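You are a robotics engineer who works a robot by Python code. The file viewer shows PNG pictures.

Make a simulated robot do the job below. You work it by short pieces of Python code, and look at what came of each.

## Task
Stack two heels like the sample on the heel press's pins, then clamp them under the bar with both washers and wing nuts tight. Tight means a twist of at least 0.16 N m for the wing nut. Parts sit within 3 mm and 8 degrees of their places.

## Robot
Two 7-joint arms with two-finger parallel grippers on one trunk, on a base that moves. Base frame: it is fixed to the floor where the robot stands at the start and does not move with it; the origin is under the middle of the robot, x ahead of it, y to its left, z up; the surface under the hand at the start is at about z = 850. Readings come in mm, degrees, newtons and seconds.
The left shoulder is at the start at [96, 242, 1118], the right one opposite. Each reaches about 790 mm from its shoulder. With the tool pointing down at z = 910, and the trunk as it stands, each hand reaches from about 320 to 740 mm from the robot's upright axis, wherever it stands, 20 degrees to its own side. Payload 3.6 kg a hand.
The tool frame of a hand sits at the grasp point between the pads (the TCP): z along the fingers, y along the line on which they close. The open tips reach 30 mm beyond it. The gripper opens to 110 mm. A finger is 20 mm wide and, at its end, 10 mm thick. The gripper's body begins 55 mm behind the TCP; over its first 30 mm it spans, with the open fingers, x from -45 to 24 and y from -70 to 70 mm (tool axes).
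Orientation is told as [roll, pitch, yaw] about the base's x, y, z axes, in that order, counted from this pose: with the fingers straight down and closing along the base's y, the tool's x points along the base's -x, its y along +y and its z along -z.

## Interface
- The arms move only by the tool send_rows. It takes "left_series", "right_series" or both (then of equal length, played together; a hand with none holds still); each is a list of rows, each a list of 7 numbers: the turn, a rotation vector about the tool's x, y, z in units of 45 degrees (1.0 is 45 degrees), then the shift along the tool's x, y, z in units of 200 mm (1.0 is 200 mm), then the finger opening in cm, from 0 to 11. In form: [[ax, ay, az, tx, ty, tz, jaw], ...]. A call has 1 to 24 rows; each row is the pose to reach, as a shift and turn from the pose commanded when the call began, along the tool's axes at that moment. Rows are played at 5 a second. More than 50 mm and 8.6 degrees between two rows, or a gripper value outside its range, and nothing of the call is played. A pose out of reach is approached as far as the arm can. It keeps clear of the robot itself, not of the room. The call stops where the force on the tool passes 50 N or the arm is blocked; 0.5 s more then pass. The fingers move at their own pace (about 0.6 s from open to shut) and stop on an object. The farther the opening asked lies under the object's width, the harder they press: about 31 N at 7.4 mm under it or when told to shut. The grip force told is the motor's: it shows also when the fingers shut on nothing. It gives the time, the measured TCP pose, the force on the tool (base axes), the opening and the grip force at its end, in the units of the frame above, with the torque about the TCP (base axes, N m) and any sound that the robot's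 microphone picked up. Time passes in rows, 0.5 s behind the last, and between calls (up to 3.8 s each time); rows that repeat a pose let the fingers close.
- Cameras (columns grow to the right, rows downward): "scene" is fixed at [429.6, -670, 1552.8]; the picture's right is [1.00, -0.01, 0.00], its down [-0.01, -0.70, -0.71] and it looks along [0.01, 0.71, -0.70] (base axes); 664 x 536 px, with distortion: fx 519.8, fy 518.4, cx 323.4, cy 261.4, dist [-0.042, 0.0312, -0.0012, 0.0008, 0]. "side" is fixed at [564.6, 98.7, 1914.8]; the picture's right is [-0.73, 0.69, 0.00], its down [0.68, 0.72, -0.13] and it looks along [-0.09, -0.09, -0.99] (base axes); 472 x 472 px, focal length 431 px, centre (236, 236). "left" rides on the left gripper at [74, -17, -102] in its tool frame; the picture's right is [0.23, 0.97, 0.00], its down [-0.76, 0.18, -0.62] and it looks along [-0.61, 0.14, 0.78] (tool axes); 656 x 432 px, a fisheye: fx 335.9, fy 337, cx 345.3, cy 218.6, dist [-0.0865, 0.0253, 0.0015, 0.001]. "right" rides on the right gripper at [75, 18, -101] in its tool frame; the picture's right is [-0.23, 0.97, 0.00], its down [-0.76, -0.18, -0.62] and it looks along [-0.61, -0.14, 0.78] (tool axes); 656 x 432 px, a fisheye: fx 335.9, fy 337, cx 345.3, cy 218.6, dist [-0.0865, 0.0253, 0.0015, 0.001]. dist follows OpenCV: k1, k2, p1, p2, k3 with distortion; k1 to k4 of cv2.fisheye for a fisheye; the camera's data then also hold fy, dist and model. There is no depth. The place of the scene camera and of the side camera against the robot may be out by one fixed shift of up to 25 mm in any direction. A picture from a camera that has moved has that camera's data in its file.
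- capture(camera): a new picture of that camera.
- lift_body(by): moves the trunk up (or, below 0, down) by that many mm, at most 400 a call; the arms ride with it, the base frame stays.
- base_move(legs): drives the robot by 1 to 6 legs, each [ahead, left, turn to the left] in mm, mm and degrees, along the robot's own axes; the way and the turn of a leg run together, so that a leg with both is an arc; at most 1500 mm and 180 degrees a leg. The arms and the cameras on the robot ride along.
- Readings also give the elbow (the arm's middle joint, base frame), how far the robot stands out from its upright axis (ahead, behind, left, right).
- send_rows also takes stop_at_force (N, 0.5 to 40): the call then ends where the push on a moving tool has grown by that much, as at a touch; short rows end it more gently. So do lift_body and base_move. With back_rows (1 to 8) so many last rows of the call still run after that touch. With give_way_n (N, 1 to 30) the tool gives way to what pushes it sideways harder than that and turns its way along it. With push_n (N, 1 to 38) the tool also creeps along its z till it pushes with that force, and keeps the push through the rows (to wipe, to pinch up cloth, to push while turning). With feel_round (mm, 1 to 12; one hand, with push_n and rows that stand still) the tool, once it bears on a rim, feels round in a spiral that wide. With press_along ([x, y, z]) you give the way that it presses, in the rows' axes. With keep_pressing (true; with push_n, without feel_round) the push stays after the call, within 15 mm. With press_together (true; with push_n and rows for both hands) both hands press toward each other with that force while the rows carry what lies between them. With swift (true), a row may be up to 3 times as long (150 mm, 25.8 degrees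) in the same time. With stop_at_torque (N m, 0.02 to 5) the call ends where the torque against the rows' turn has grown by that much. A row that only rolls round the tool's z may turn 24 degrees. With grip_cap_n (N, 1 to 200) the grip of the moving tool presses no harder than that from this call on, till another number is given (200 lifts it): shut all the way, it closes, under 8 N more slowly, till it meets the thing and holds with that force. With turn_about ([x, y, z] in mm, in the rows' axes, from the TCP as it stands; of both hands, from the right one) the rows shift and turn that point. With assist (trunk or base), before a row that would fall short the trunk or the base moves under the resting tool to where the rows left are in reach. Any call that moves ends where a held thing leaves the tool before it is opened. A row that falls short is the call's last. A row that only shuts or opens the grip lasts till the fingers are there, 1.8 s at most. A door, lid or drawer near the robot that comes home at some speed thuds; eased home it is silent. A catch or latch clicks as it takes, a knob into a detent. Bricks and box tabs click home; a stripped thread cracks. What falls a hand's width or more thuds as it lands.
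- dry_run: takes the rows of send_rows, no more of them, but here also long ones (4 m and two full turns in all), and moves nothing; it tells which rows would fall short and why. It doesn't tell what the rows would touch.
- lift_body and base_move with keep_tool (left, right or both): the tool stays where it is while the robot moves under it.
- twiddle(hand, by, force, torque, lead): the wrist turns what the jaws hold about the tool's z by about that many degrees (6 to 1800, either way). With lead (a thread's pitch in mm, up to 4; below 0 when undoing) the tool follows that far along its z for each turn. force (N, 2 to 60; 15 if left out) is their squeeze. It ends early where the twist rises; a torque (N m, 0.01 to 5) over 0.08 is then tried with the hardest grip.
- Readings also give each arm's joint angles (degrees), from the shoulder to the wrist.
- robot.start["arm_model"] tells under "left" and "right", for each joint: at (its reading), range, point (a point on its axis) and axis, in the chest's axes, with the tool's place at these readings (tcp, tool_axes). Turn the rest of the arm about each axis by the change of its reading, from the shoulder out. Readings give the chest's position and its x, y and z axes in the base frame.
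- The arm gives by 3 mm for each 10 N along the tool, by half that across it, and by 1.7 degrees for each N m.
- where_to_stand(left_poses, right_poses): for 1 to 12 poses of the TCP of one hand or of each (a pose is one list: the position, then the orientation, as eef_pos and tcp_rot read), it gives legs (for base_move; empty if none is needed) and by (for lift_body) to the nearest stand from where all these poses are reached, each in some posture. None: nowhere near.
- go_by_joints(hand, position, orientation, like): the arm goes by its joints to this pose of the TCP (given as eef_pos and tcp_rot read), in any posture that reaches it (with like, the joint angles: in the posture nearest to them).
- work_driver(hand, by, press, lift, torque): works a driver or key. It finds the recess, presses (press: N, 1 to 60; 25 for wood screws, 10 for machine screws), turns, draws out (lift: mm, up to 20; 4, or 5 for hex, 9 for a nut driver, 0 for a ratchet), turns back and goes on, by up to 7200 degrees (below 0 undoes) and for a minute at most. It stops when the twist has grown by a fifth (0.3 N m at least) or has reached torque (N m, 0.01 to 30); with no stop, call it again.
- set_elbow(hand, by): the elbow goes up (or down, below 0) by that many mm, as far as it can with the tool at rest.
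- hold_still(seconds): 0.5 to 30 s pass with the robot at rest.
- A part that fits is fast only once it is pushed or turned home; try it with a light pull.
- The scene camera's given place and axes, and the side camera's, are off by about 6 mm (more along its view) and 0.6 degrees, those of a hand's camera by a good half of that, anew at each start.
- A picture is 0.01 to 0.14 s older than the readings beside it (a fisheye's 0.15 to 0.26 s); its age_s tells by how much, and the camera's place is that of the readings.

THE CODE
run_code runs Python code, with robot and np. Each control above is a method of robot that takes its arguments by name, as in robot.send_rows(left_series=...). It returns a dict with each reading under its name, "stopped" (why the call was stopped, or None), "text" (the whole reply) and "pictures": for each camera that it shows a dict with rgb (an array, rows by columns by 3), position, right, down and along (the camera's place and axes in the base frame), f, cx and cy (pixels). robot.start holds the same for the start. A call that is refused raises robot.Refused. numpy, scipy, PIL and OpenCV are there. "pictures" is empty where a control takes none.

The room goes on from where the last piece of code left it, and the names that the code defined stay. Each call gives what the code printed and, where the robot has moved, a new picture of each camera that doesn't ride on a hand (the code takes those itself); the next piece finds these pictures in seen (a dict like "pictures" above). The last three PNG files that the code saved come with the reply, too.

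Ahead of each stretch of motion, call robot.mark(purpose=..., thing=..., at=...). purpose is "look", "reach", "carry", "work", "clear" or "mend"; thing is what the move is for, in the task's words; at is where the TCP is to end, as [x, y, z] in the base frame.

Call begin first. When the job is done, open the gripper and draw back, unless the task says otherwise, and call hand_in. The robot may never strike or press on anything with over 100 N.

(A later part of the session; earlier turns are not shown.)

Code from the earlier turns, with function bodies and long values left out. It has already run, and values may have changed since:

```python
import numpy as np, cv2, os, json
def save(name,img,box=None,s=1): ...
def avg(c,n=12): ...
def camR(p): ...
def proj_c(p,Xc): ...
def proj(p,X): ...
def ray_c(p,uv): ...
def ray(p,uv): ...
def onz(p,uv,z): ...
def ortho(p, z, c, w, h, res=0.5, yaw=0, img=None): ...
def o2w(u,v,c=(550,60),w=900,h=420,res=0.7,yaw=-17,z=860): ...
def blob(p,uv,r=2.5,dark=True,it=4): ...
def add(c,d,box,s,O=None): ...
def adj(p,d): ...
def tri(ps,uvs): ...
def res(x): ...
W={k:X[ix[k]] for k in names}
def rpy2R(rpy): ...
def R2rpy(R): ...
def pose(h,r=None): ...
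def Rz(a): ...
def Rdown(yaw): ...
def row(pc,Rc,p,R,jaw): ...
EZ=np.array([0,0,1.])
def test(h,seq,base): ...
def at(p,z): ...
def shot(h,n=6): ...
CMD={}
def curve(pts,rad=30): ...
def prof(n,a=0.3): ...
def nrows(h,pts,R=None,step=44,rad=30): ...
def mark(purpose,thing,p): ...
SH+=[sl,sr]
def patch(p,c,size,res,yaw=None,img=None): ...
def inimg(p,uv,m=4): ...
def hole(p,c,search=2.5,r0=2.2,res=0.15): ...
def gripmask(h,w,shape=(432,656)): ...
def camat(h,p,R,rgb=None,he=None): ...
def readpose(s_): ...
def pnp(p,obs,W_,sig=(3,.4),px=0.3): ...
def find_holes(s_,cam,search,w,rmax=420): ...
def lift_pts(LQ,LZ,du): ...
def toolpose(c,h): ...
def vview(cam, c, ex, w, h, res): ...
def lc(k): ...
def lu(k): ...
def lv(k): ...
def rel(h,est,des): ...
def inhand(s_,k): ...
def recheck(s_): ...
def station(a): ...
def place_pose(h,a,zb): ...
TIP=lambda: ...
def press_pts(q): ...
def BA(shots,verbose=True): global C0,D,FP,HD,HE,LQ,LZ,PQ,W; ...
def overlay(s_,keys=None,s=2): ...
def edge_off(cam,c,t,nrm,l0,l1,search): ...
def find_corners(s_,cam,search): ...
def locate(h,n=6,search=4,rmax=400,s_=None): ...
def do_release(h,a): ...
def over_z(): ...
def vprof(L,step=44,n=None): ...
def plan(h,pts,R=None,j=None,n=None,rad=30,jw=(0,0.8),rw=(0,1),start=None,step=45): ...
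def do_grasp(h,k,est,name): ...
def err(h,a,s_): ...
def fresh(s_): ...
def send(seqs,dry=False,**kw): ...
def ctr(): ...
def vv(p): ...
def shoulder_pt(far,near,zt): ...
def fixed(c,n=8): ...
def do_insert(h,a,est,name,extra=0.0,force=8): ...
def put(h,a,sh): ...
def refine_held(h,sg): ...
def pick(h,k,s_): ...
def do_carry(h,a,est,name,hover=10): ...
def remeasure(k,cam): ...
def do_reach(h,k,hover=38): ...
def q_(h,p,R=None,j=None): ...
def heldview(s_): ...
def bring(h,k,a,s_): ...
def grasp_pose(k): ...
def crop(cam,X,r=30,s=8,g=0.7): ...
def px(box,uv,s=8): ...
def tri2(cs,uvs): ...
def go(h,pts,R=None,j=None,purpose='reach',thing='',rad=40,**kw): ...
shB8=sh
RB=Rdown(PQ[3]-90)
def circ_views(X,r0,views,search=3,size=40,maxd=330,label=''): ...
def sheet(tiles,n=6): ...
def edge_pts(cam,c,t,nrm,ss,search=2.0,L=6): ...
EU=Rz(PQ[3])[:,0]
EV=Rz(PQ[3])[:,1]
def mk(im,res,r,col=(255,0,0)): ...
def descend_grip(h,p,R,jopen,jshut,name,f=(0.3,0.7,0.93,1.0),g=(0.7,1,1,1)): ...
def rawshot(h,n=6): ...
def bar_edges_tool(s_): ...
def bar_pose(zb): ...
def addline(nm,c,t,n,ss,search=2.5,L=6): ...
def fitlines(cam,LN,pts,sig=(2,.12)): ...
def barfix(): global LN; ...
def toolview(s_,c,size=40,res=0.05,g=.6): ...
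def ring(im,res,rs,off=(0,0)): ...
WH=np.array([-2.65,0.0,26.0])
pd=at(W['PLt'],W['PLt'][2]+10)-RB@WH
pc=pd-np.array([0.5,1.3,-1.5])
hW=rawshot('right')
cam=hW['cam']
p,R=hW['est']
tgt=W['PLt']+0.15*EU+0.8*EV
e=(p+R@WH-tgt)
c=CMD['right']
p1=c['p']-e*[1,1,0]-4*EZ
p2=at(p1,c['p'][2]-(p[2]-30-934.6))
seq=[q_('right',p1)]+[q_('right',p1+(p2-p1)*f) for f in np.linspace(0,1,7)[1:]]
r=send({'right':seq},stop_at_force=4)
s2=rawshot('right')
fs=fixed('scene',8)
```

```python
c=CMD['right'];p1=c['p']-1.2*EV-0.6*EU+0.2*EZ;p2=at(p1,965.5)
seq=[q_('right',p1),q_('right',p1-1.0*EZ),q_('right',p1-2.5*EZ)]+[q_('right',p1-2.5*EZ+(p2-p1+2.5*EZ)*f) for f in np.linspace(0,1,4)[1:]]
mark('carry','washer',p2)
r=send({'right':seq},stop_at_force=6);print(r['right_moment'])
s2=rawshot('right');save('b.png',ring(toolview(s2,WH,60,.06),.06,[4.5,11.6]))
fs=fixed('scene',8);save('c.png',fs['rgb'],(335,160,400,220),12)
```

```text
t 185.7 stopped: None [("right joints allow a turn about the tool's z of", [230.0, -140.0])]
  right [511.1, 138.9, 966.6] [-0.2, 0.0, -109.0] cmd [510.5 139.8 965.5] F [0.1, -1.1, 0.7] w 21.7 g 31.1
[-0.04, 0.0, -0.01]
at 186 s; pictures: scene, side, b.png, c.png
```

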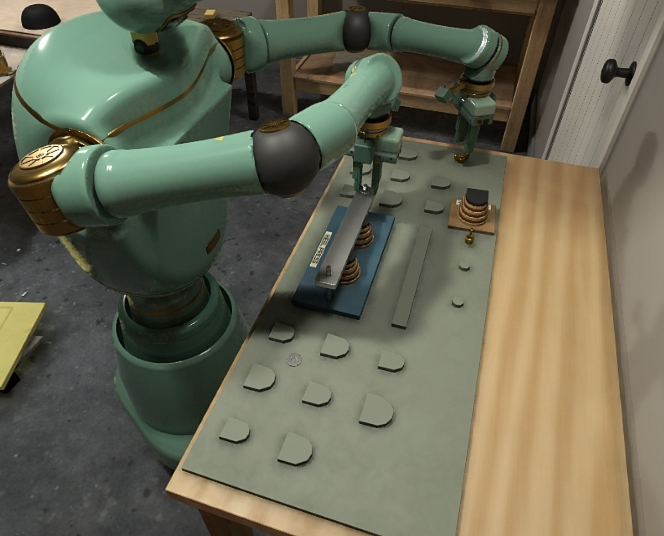

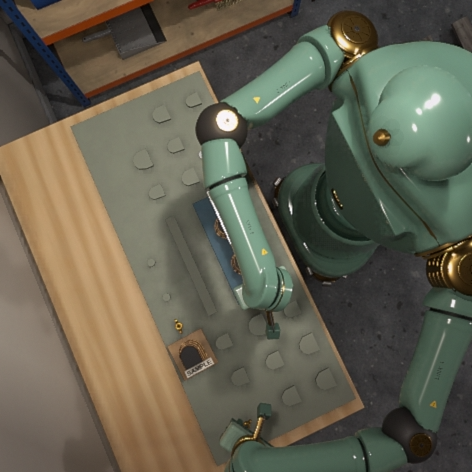

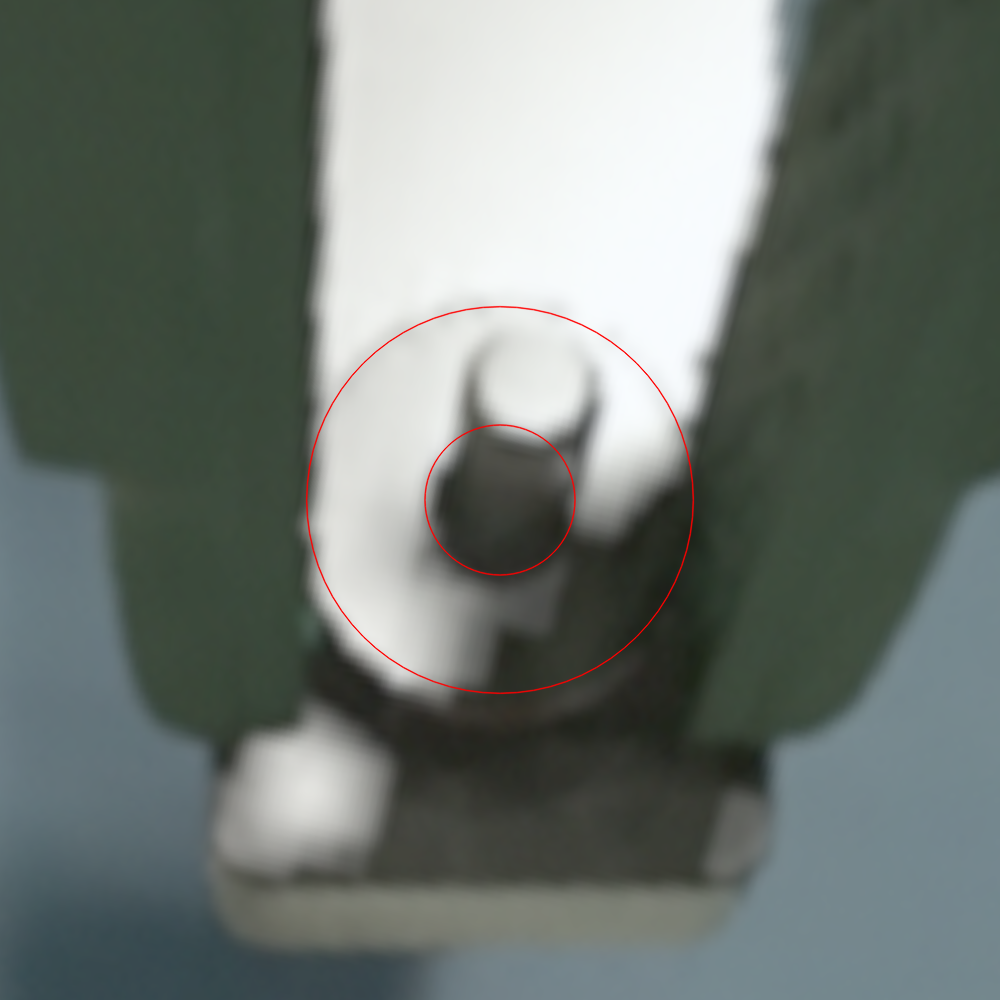

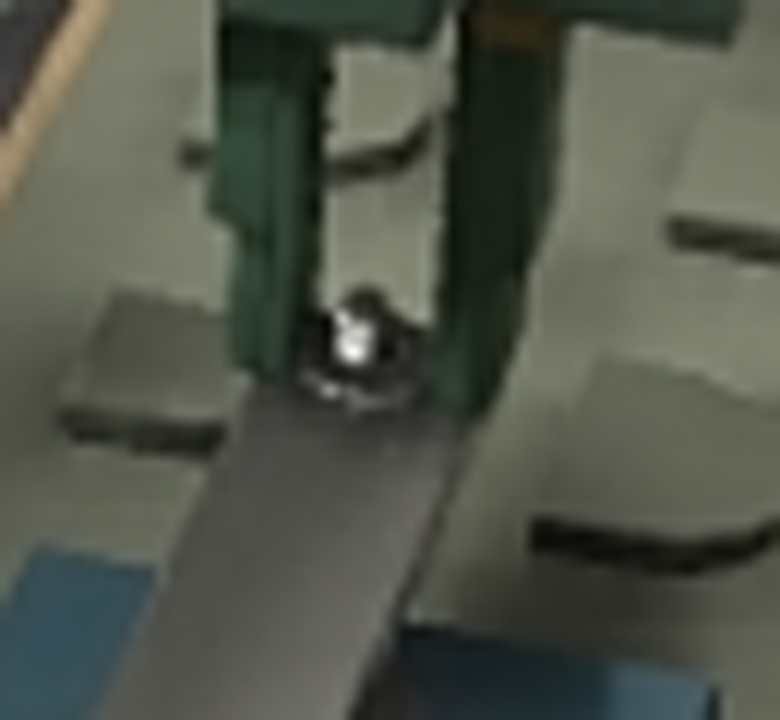

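```python
mark('clear','washer',CMD['right']['p'])
send({'right':[q_('right',CMD['right']['p'],j=32)]})
s2=rawshot('right');save('b.png',ring(toolview(s2,[-2.65,0,s2['est'][0][2]-936],60,.06),.06,[4.5,11.6]))
W['W2']=np.array([378.1,-194.1,862.2])
c=CMD['right']['p'];p=at(W['W2'],915)+[0.8,0.3,0]
go('right',[at(c,995),at(c+(p-c)*0.8,995),at(p,950),p],None,36,'reach','washer on the mat',rad=30,jw=(0.3,0.8))
sW=rawshot('right');print(sW['est'][0],R2rpy(sW['est'][1]))
save('a.png',sW['pic']['rgb'],s=2)
u_,i_=hole(sW['cam'],W['W2'],4,11.5);print(i_['X'],i_['r'],i_['e'])
save('c.png',mk(patch(sW['cam'],i_['X'],40,0.05)[0],0.05,11.6))
```

```text
t 186.2 stopped: None [('left_mean force', [0.04, -0.02, -0.16]), ('right_mean force', [-0.08, -0.27, -0.05]), ("right joints allow a turn about the tool's z of", [230.0, -140.0])]
  right [511.5, 139.0, 966.3] [-0.2, 0.0, -109.0] cmd [510.5 139.8 965.5] F [-0.1, 0.4, -0.3] w 31.8 g 0.1
t 189.2 stopped: None [("right joints allow a turn about the tool's z of", [250.0, -120.0])]
  right [377.0, -194.0, 913.9] [0.0, 0.1, -109.1] cmd [ 378.9 -193.8  915. ] F [0.3, -0.7, 0.6] w 35.7 g 0.0
[ 376.31952153 -193.21336925  914.6115497 ] [ 1.55318726e-02  1.31621013e-01 -1.09022540e+02]
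[ 379.62512518 -193.68734687  862.2       ] 11.660654652239405 0.10936122071407883
at 189 s; pictures: scene, side, b.png, a.png, c.png
```

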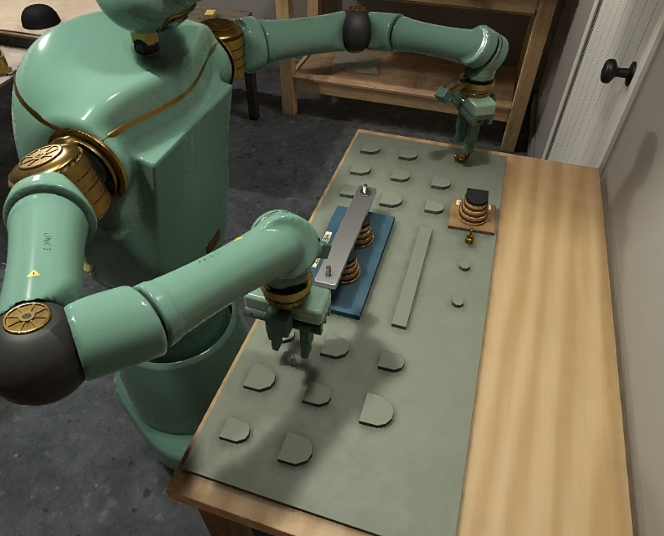

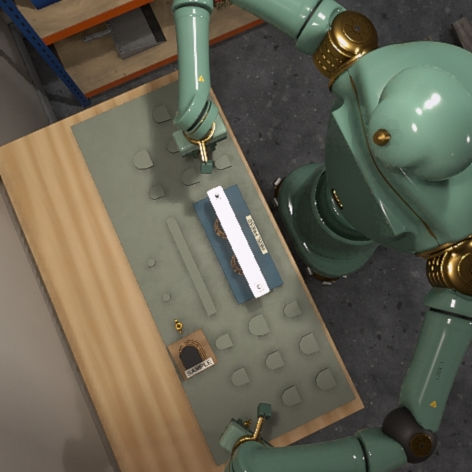

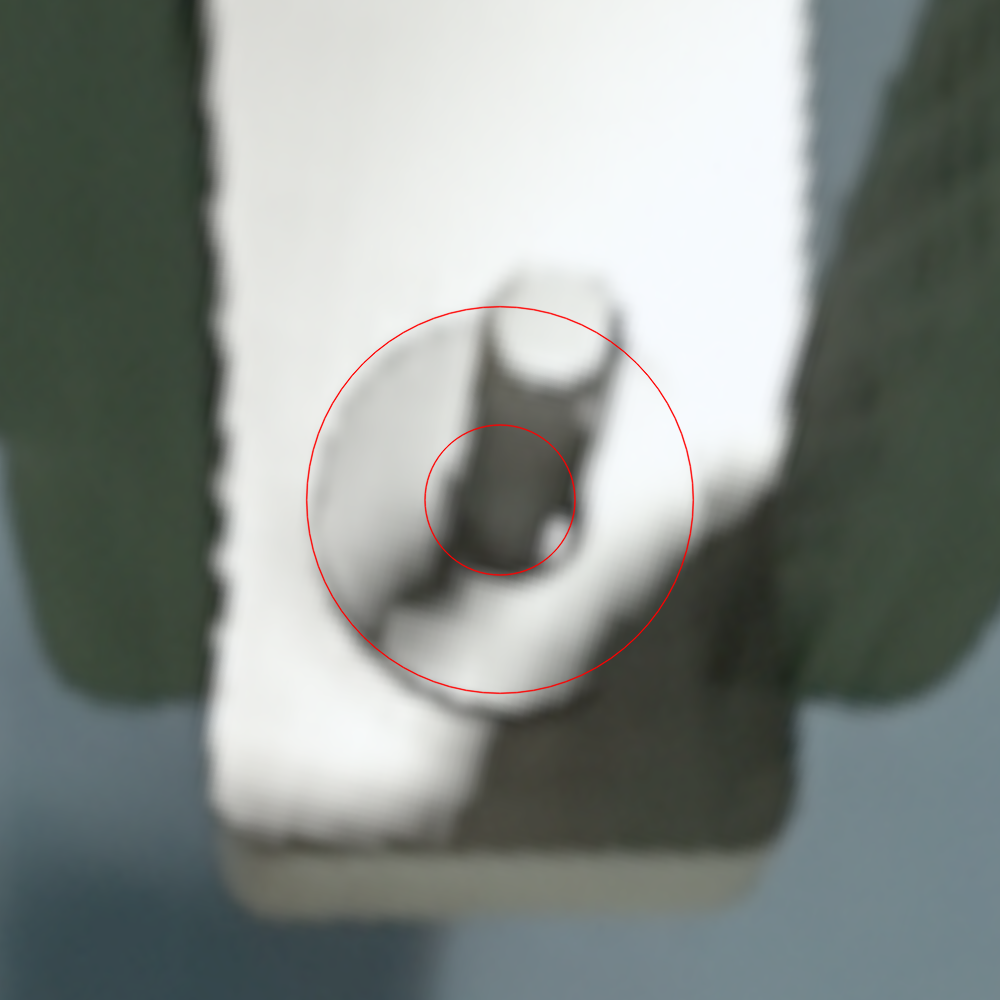

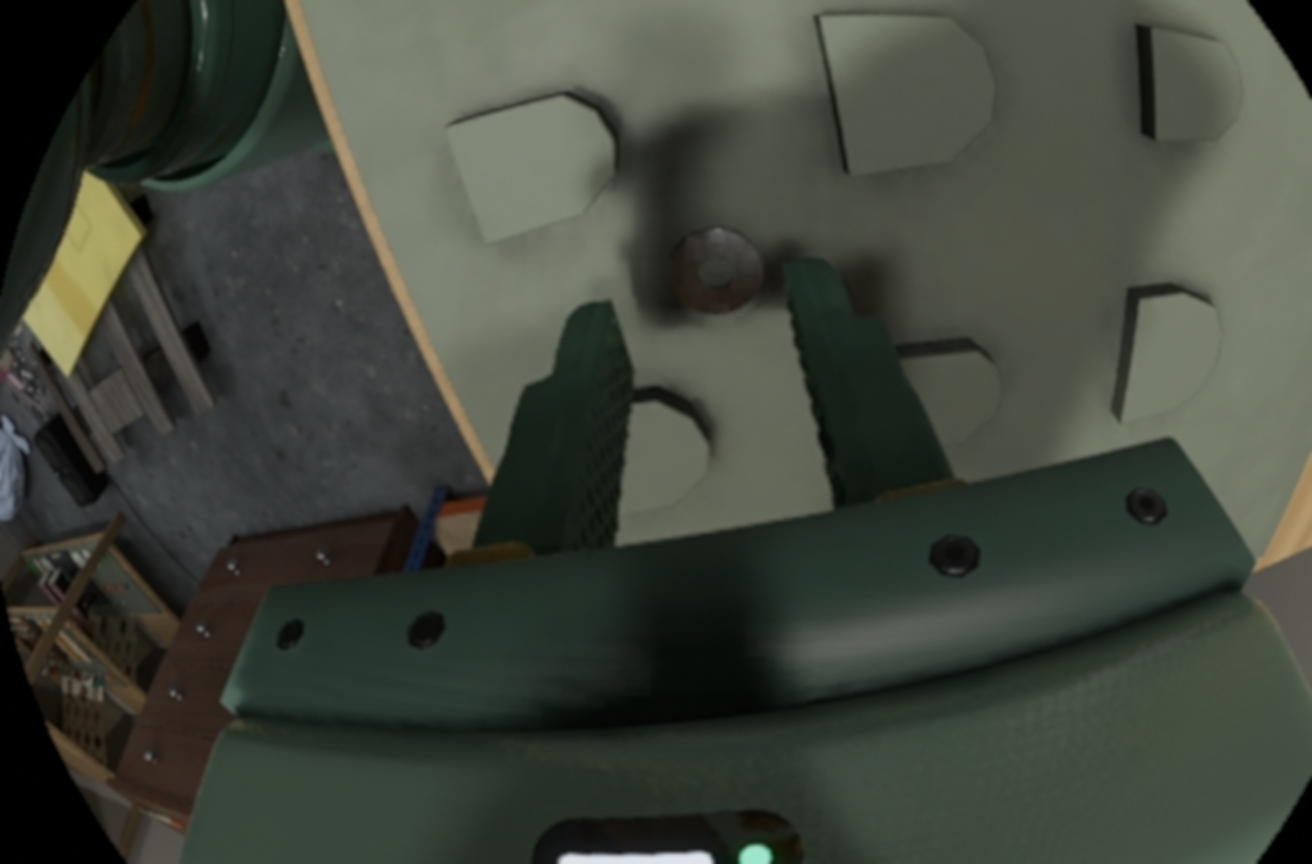

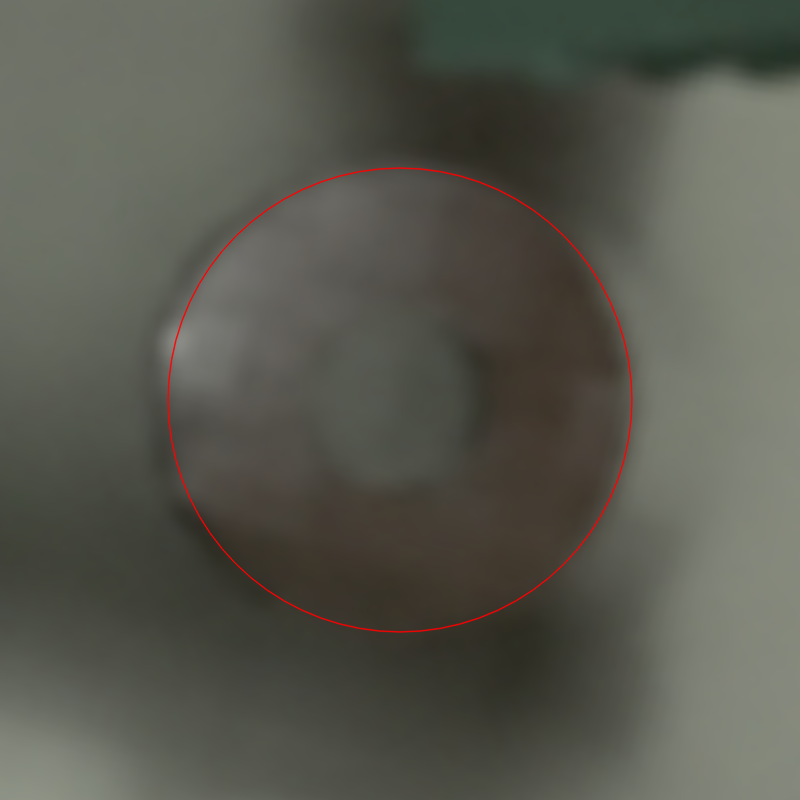

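```python
p,_=rel('right',sW['est'],(at(i_['X'],890.2),RB));c=CMD['right'];print(p)
p1=at(p,p[2]+10)
seq=[q_('right',c['p']+(p1-c['p'])*[.8,.8,.5],j=34),q_('right',p1,j=33),q_('right',p+4*EZ,j=33),q_('right',p+1.5*EZ,j=33),q_('right',p,j=33),q_('right',p-1.2*EZ,j=33),q_('right',p-2.4*EZ,j=33),q_('right',p-3.6*EZ,j=33)]
mark('reach','washer on the mat',p)
r=send({'right':seq},stop_at_force=3);print(r['right_moment'])
s2=rawshot('right');print(s2['est'][0]);save('b.png',ring(toolview(s2,[0,0,28],60,.06),.06,[4.5,11.6]))
```

```text
[ 382.20560364 -194.27397762  890.5884503 ]
t 191.7 stopped: stopped in row 8 (right hand): the force on the tool changed by as much as was asked; the commanded pose now lies on the row's line, as far along as the tool got [("right joints allow a turn about the tool's z of", [250.0, -130.0]), ('stopped in row 8 (right hand)', "the force on the tool changed by as much as was asked; the commanded pose now lies on the row's line, as far along as the tool got")]
  right [380.9, -194.6, 889.0] [-0.1, 0.0, -109.1] cmd [ 380.9 -194.6  889. ] F [-0.2, -1.6, 1.2] w 32.7 g 0.1
[-0.05, -0.01, 0.02]
[ 379.97014842 -194.18952368  889.42821704]
at 192 s; pictures: scene, side, b.png
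```

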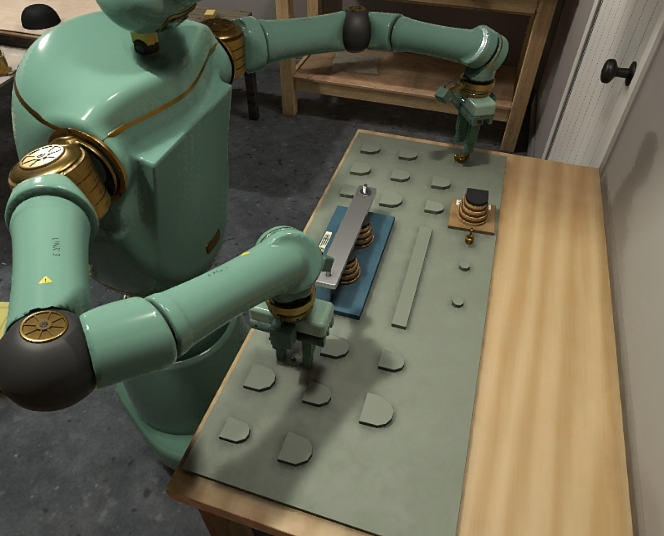

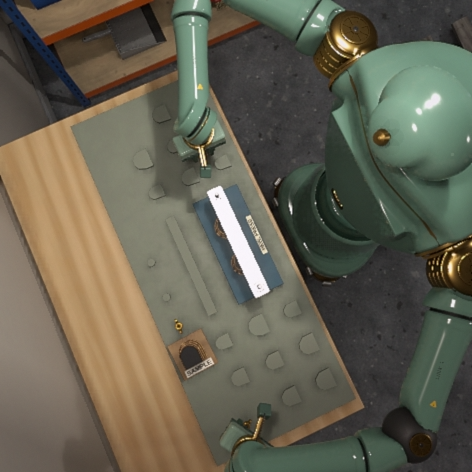

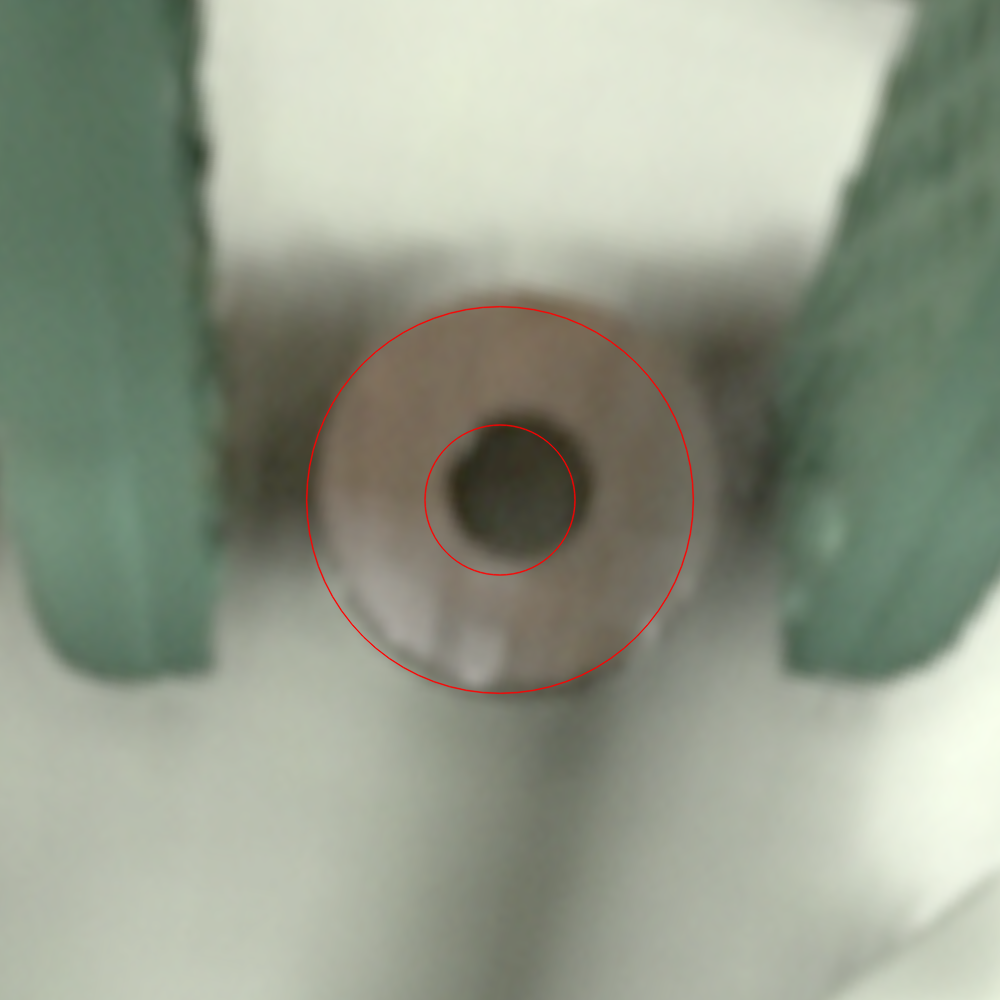

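```python
mark('reach','washer on the mat',CMD['right']['p'])
send({'right':[q_('right',CMD['right']['p'],j=10)]})
gW2=rawshot('right');print(gW2['est'][0]);save('b.png',ring(toolview(gW2,[-1,0,28],40,.04),.04,[4.5,11.6]))
```

```text
t 192.3 stopped: None [('left_mean force', [-0.26, 0.1, 0.12]), ('right_mean force', [-0.39, -0.39, 0.47]), ("right joints allow a turn about the tool's z of", [250.0, -130.0])]
  right [380.8, -194.7, 889.0] [-0.1, 0.0, -109.1] cmd [ 380.9 -194.6  889. ] F [0.1, 0.1, 0.9] w 22.4 g 31.1
[ 379.89923228 -194.33408365  889.43337863]
at 192 s; pictures: scene, side, b.png
```

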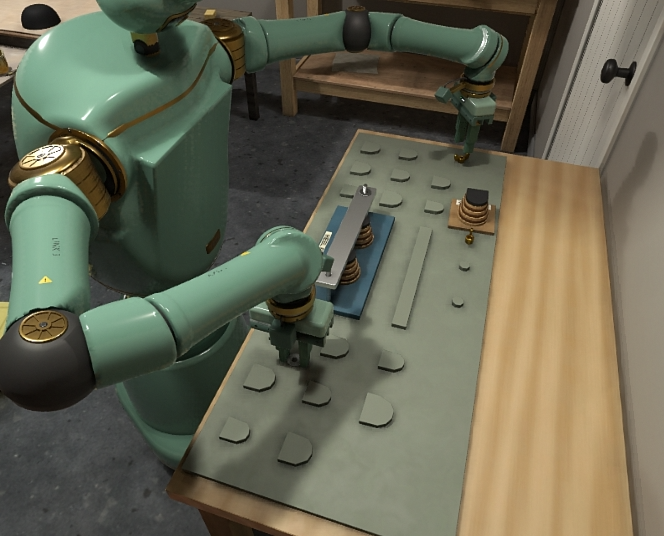

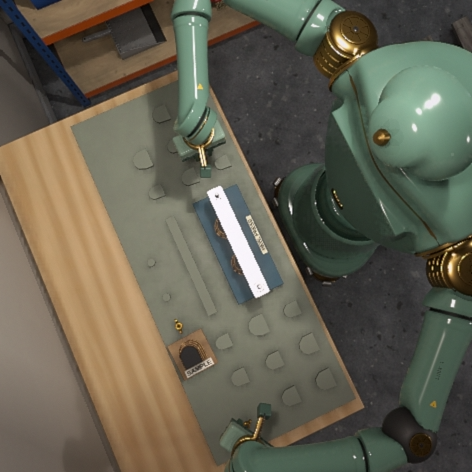

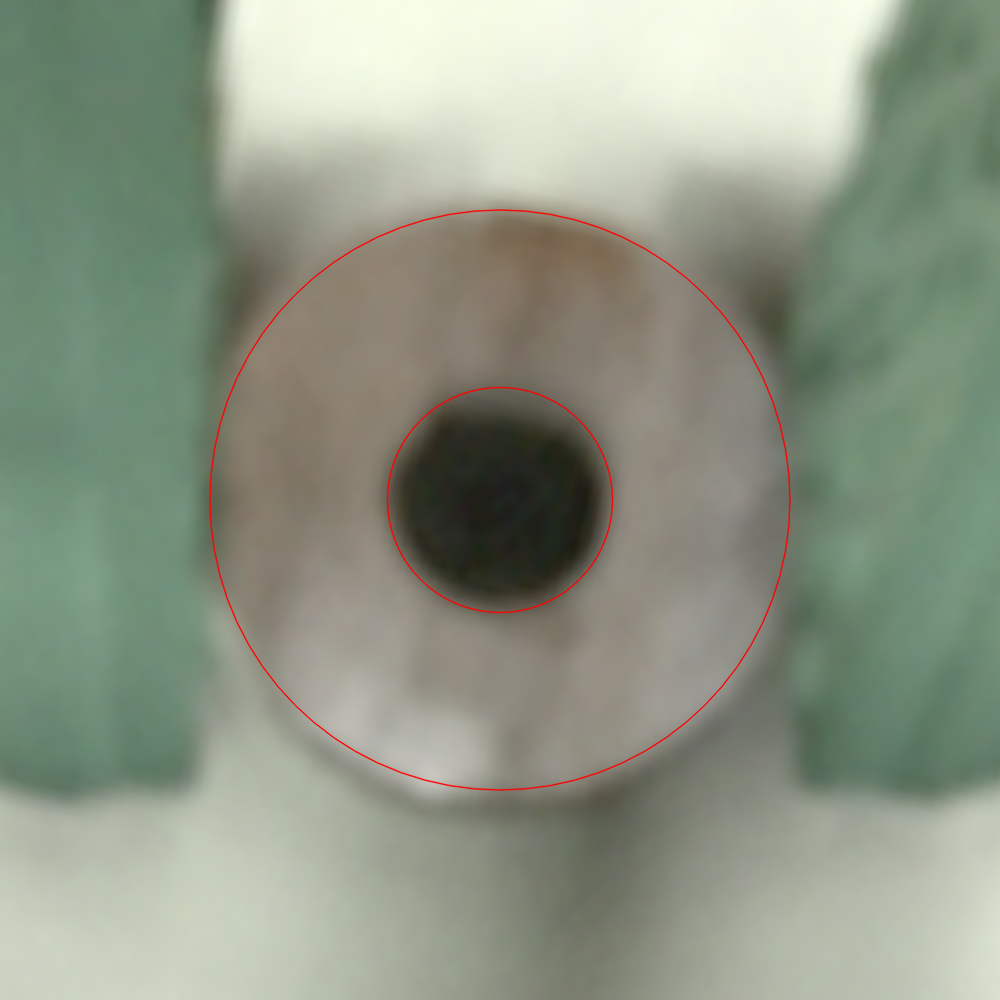

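```python
WH=np.array([-1.0,0.0,28.0])
pd=at(W['PRt'],W['PRt'][2]+8+2)-RB@WH;pc=pd+np.array([1.2,0,0]);c=CMD['right']['p']
go('right',[at(c,pc[2]+8),at(pc,pc[2]+8),pc],None,None,'carry','washer',rad=40,step=36)
hW=rawshot('right');print(hW['est'][0],R2rpy(hW['est'][1]))
save('a.png',overlay(hW));save('b.png',ring(toolview(hW,WH,60,.06),.06,[4.5,11.6]))
cam=hW['cam']
save('c.png',mk(patch(cam,at(W['PRt'],934),50,0.05)[0],0.05,4))
```

```text
t 194.6 stopped: None [("right joints allow a turn about the tool's z of", [250.0, -130.0])]
  right [436.6, -77.9, 988.6] [-0.1, 0.0, -109.1] cmd [435.8 -80.  989.3] F [-0.3, -0.5, -0.1] w 22.4 g 31.1
[435.43815197 -78.00708834 988.91142456] [-1.08595073e-01  8.52256766e-02 -1.09048344e+02]
at 195 s; pictures: scene, side, a.png, b.png, c.png
```

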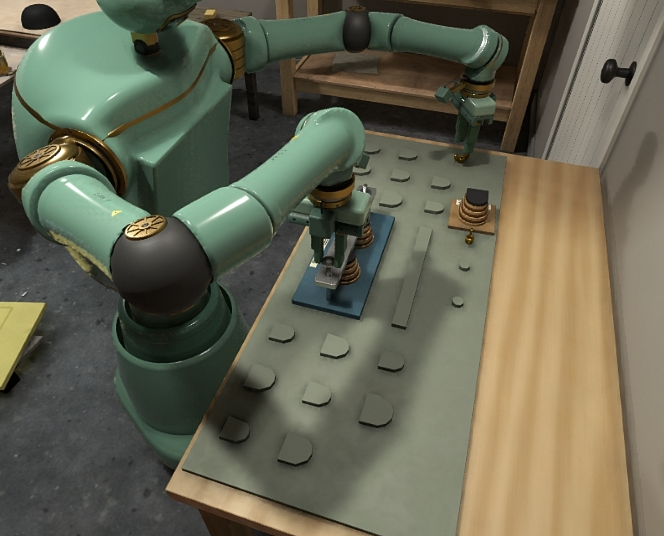

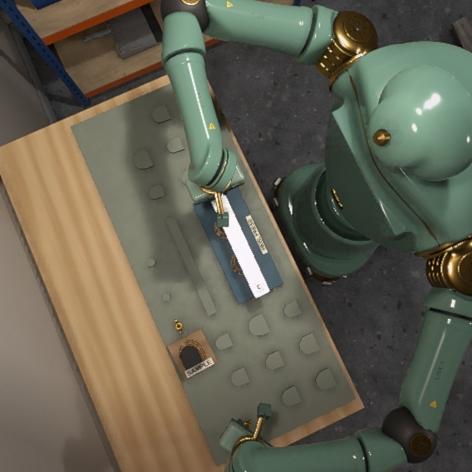

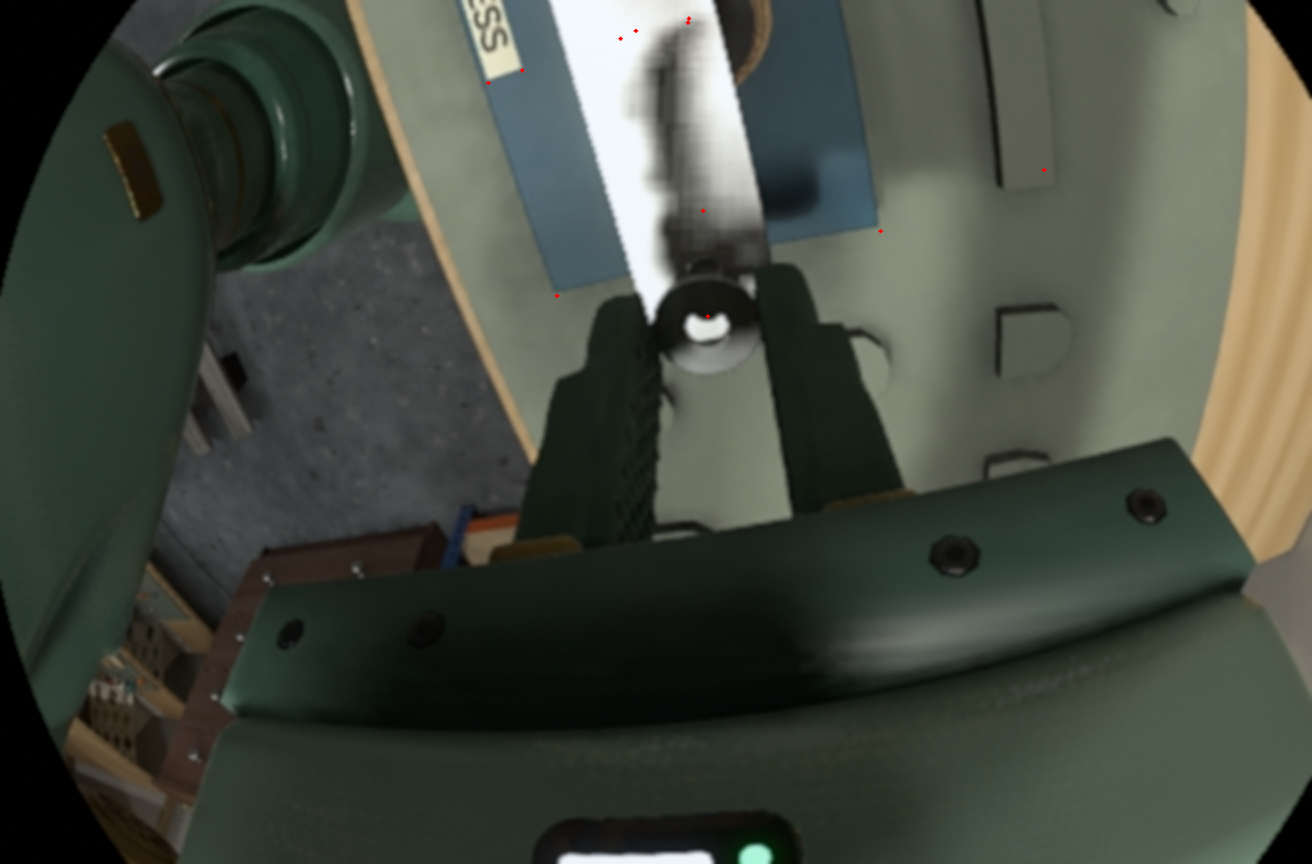

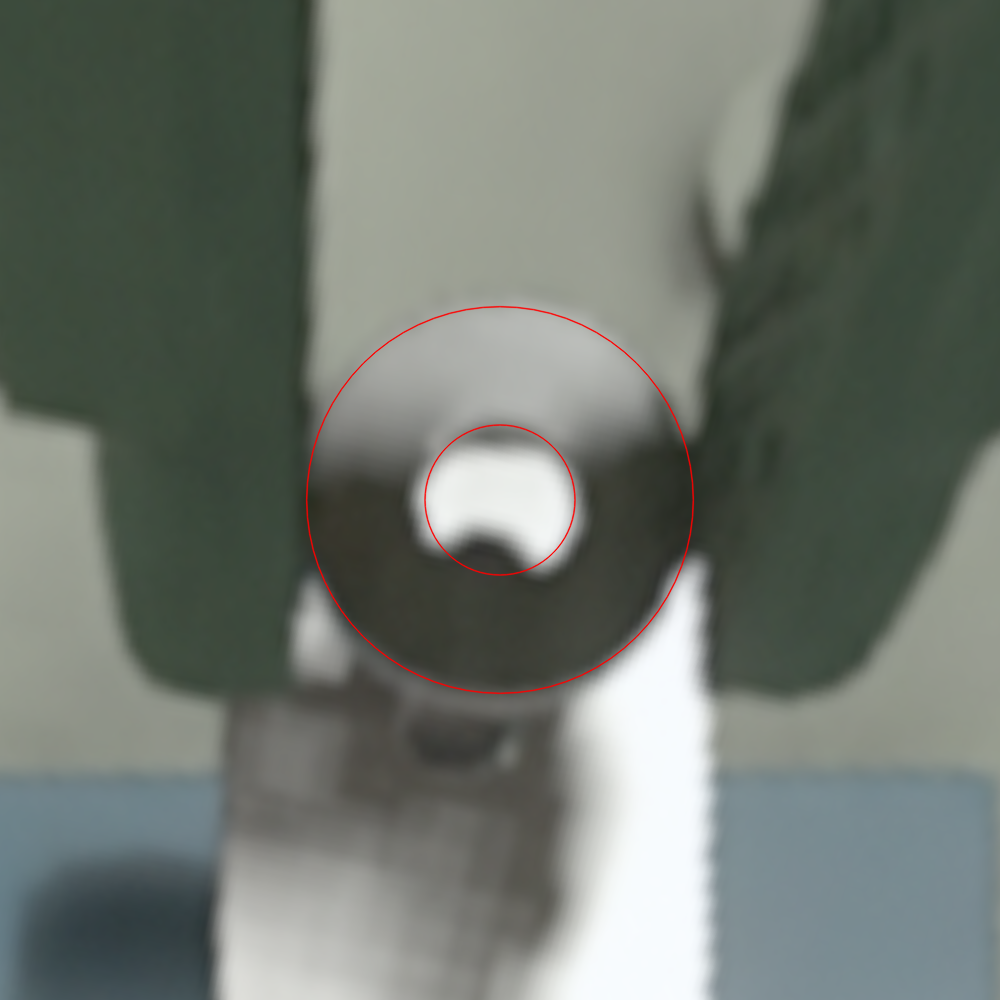

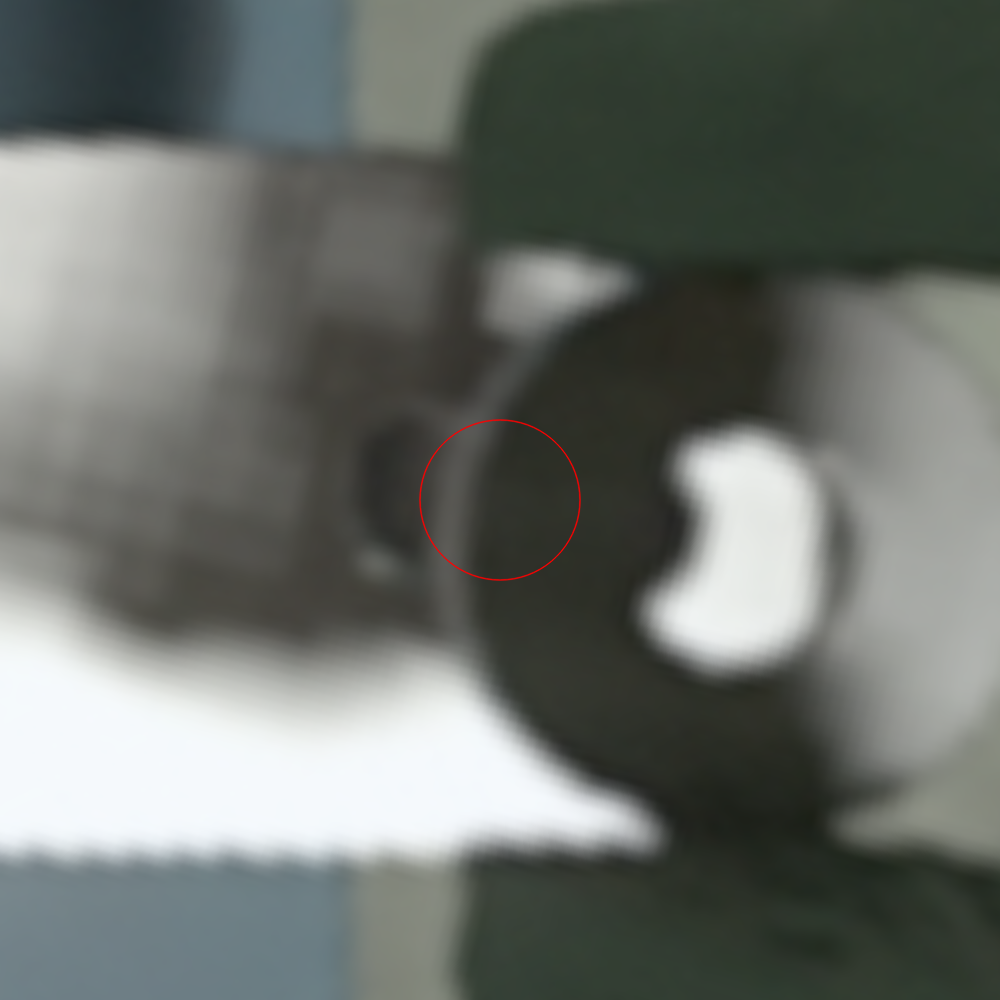

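```python
cam=hW['cam'];LN=[]
labR=(W['labRn']+W['labRf'])/2
addline('label right',labR,EU,EV,[-3,0,2],3,3)
addline('plate far',ctr()+56.7*EU,EV,EU,[-125,-110,-95,-80,-60,-45],2.5)
addline('plate near',ctr()-61.3*EU,EV,EU,[-125,-110,-95,-80,-65],2.5)
addline('plate right',ctr()-134.0*EV,EU,EV,[-55,-45,35,48],3.5,5)
cam2=fitlines(cam,LN,[],(2,.12));p,R=toolpose(cam2,'right');e=p+R@WH-W['PRt'];print('err by plate',e@EU,e@EV,e[2])
p,R=hW['est'];e=p+R@WH-W['PRt'];print('err by readings',e@EU,e@EV,e[2])
save('c.png',np.hstack([mk(patch(cam,W['PRt'],30,0.05)[0],0.05,3.2),mk(patch(cam2,W['PRt'],30,0.05)[0],0.05,3.2)]))
```

```text
label right [(-3, 0.91), (0, 0.89), (2, 0.88)]
plate far [(-125, 0.11), (-110, -0.01), (-95, -0.15), (-80, -0.12), (-60, -0.14)]
plate near [(-125, -0.37), (-110, -0.5), (-95, -0.36), (-80, -0.37), (-65, -0.45)]
plate right [(-55, 1.36), (-45, 1.35), (35, 1.63), (48, 1.68)]
fit [-0.09 -1.28 -0.34 -0.07  0.   -0.22] 1.8
err by plate 0.21669283926287333 0.9145875241816775 9.336622876893102
err by readings 0.11197489073389875 2.2493780745561853 9.598173823849379
at 195 s; pictures: c.png
```

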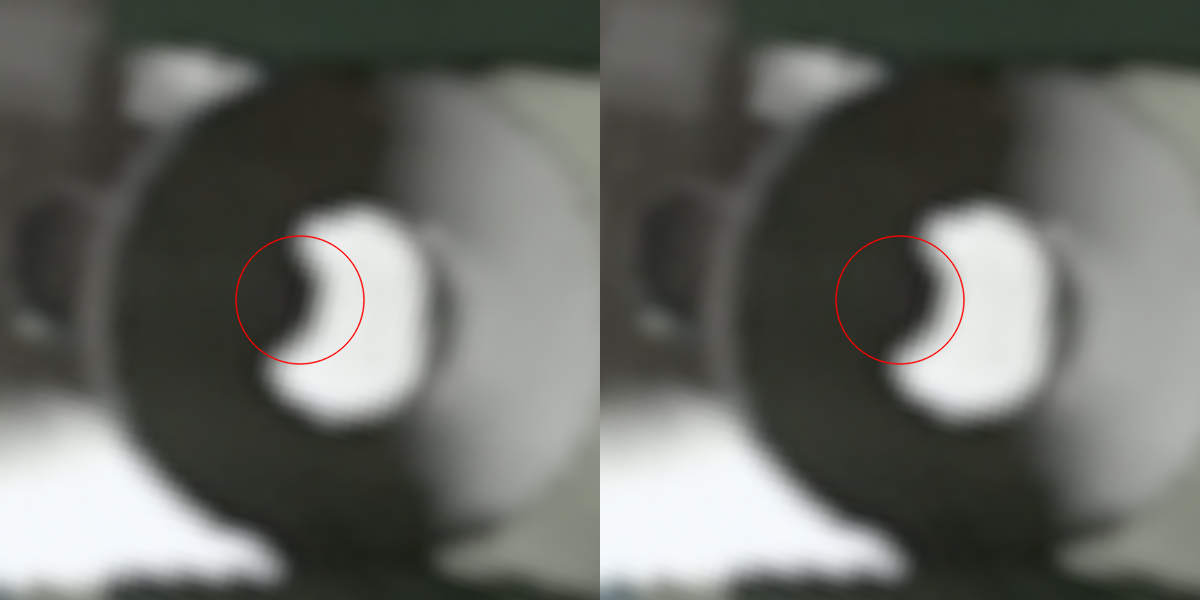

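```python
c=CMD['right'];p1=c['p']-0.9*EV+0.2*EU-5.5*EZ
mark('carry','washer',p1)
send({'right':[q_('right',c['p']+(p1-c['p'])*[1,1,.85]),q_('right',p1)]})
h2=rawshot('right');cam=h2['cam'];p,R=h2['est'];e=p+R@WH-W['PRt'];print('err by readings',e@EU,e@EV,e[2])
LN=[]
addline('label right',labR,EU,EV,[-3,0,2],3,3)
addline('plate far',ctr()+56.7*EU,EV,EU,[-125,-110,-95,-80,-60,-45],2.5)
addline('plate near',ctr()-61.3*EU,EV,EU,[-125,-110,-95,-80,-65],2.5)
addline('plate right',ctr()-134.0*EV,EU,EV,[-55,-45,35,48],3.5,5)
cam2=fitlines(cam,LN,[],(2,.12));p,R=toolpose(cam2,'right');e=p+R@WH-W['PRt'];print('err by plate',e@EU,e@EV,e[2])
save('c.png',np.hstack([mk(patch(cam,W['PRt'],30,0.05)[0],0.05,3.2),mk(patch(cam2,W['PRt'],30,0.05)[0],0.05,3.2)]))
```

```text
t 195.3 stopped: None [("right joints allow a turn about the tool's z of", [240.0, -130.0])]
  right [434.8, -80.8, 983.1] [-0.1, 0.0, -109.1] cmd [435.7 -81.  983.8] F [0.7, 0.1, -0.8] w 22.4 g 31.2
err by readings 0.2644670451613587 -0.4160538038022841 3.711937410158498
label right [(-3, -0.08), (0, -0.12), (2, -0.12)]
plate far [(-125, 0.53), (-110, 0.58), (-95, 0.59), (-80, 0.44), (-60, 0.38)]
plate near [(-125, -0.18), (-110, -0.21), (-95, -0.17), (-80, -0.18), (-65, -0.12)]
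plate right [(-55, 0.29), (-45, 0.12), (35, 0.4), (48, 0.44)]
fit [-0.22 -0.27 -0.88 -0.05  0.   -0.18] 2.1
err by plate -0.04967340805825163 -0.8095049548499637 2.883995937775012
at 195 s; pictures: scene, side, c.png
```

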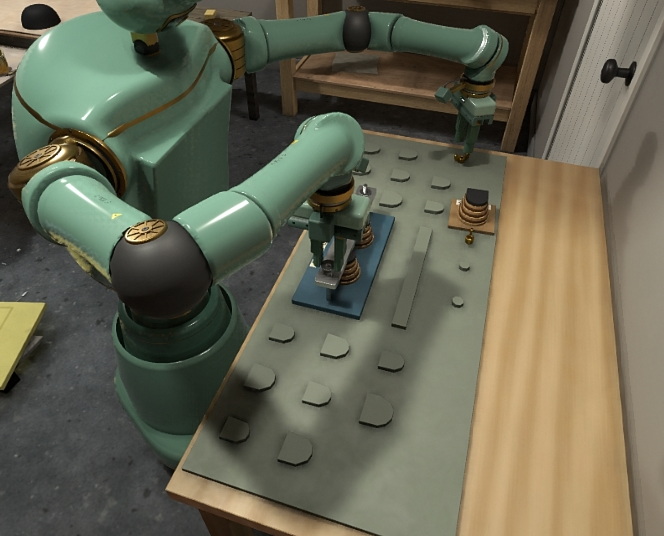

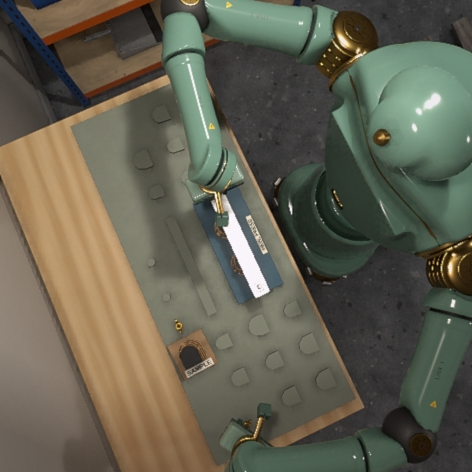

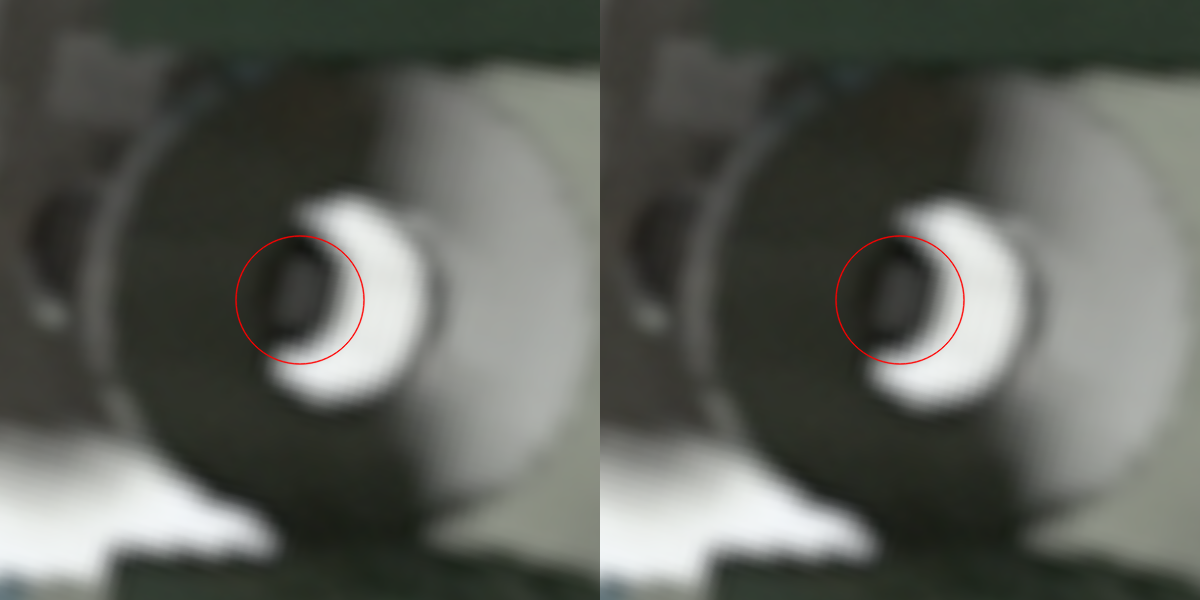

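```python
c=CMD['right'];p1=c['p']+0.55*EV+0.25*EU-0.8*EZ;p2=at(p1,c['p'][2]-(2.9+951.3-935.0))
seq=[q_('right',p1),q_('right',p1-1.6*EZ),q_('right',p1-3.2*EZ),q_('right',p1-5*EZ)]+[q_('right',p1-5*EZ+(p2-p1+5*EZ)*f) for f in np.linspace(0,1,4)[1:]]
mark('carry','washer',p2)
r=send({'right':seq},stop_at_force=6);print(r['right_moment'])
s2=rawshot('right');save('b.png',ring(toolview(s2,WH,60,.06),.06,[4.5,11.6]))
```

```text
t 197.1 stopped: None [("right joints allow a turn about the tool's z of", [240.0, -130.0])]
  right [435.6, -80.6, 964.9] [-0.1, 0.0, -109.1] cmd [436.1 -80.5 964.6] F [0.9, -0.2, -0.3] w 22.4 g 31.0
[-0.02, -0.04, -0.01]
at 197 s; pictures: scene, side, b.png
```

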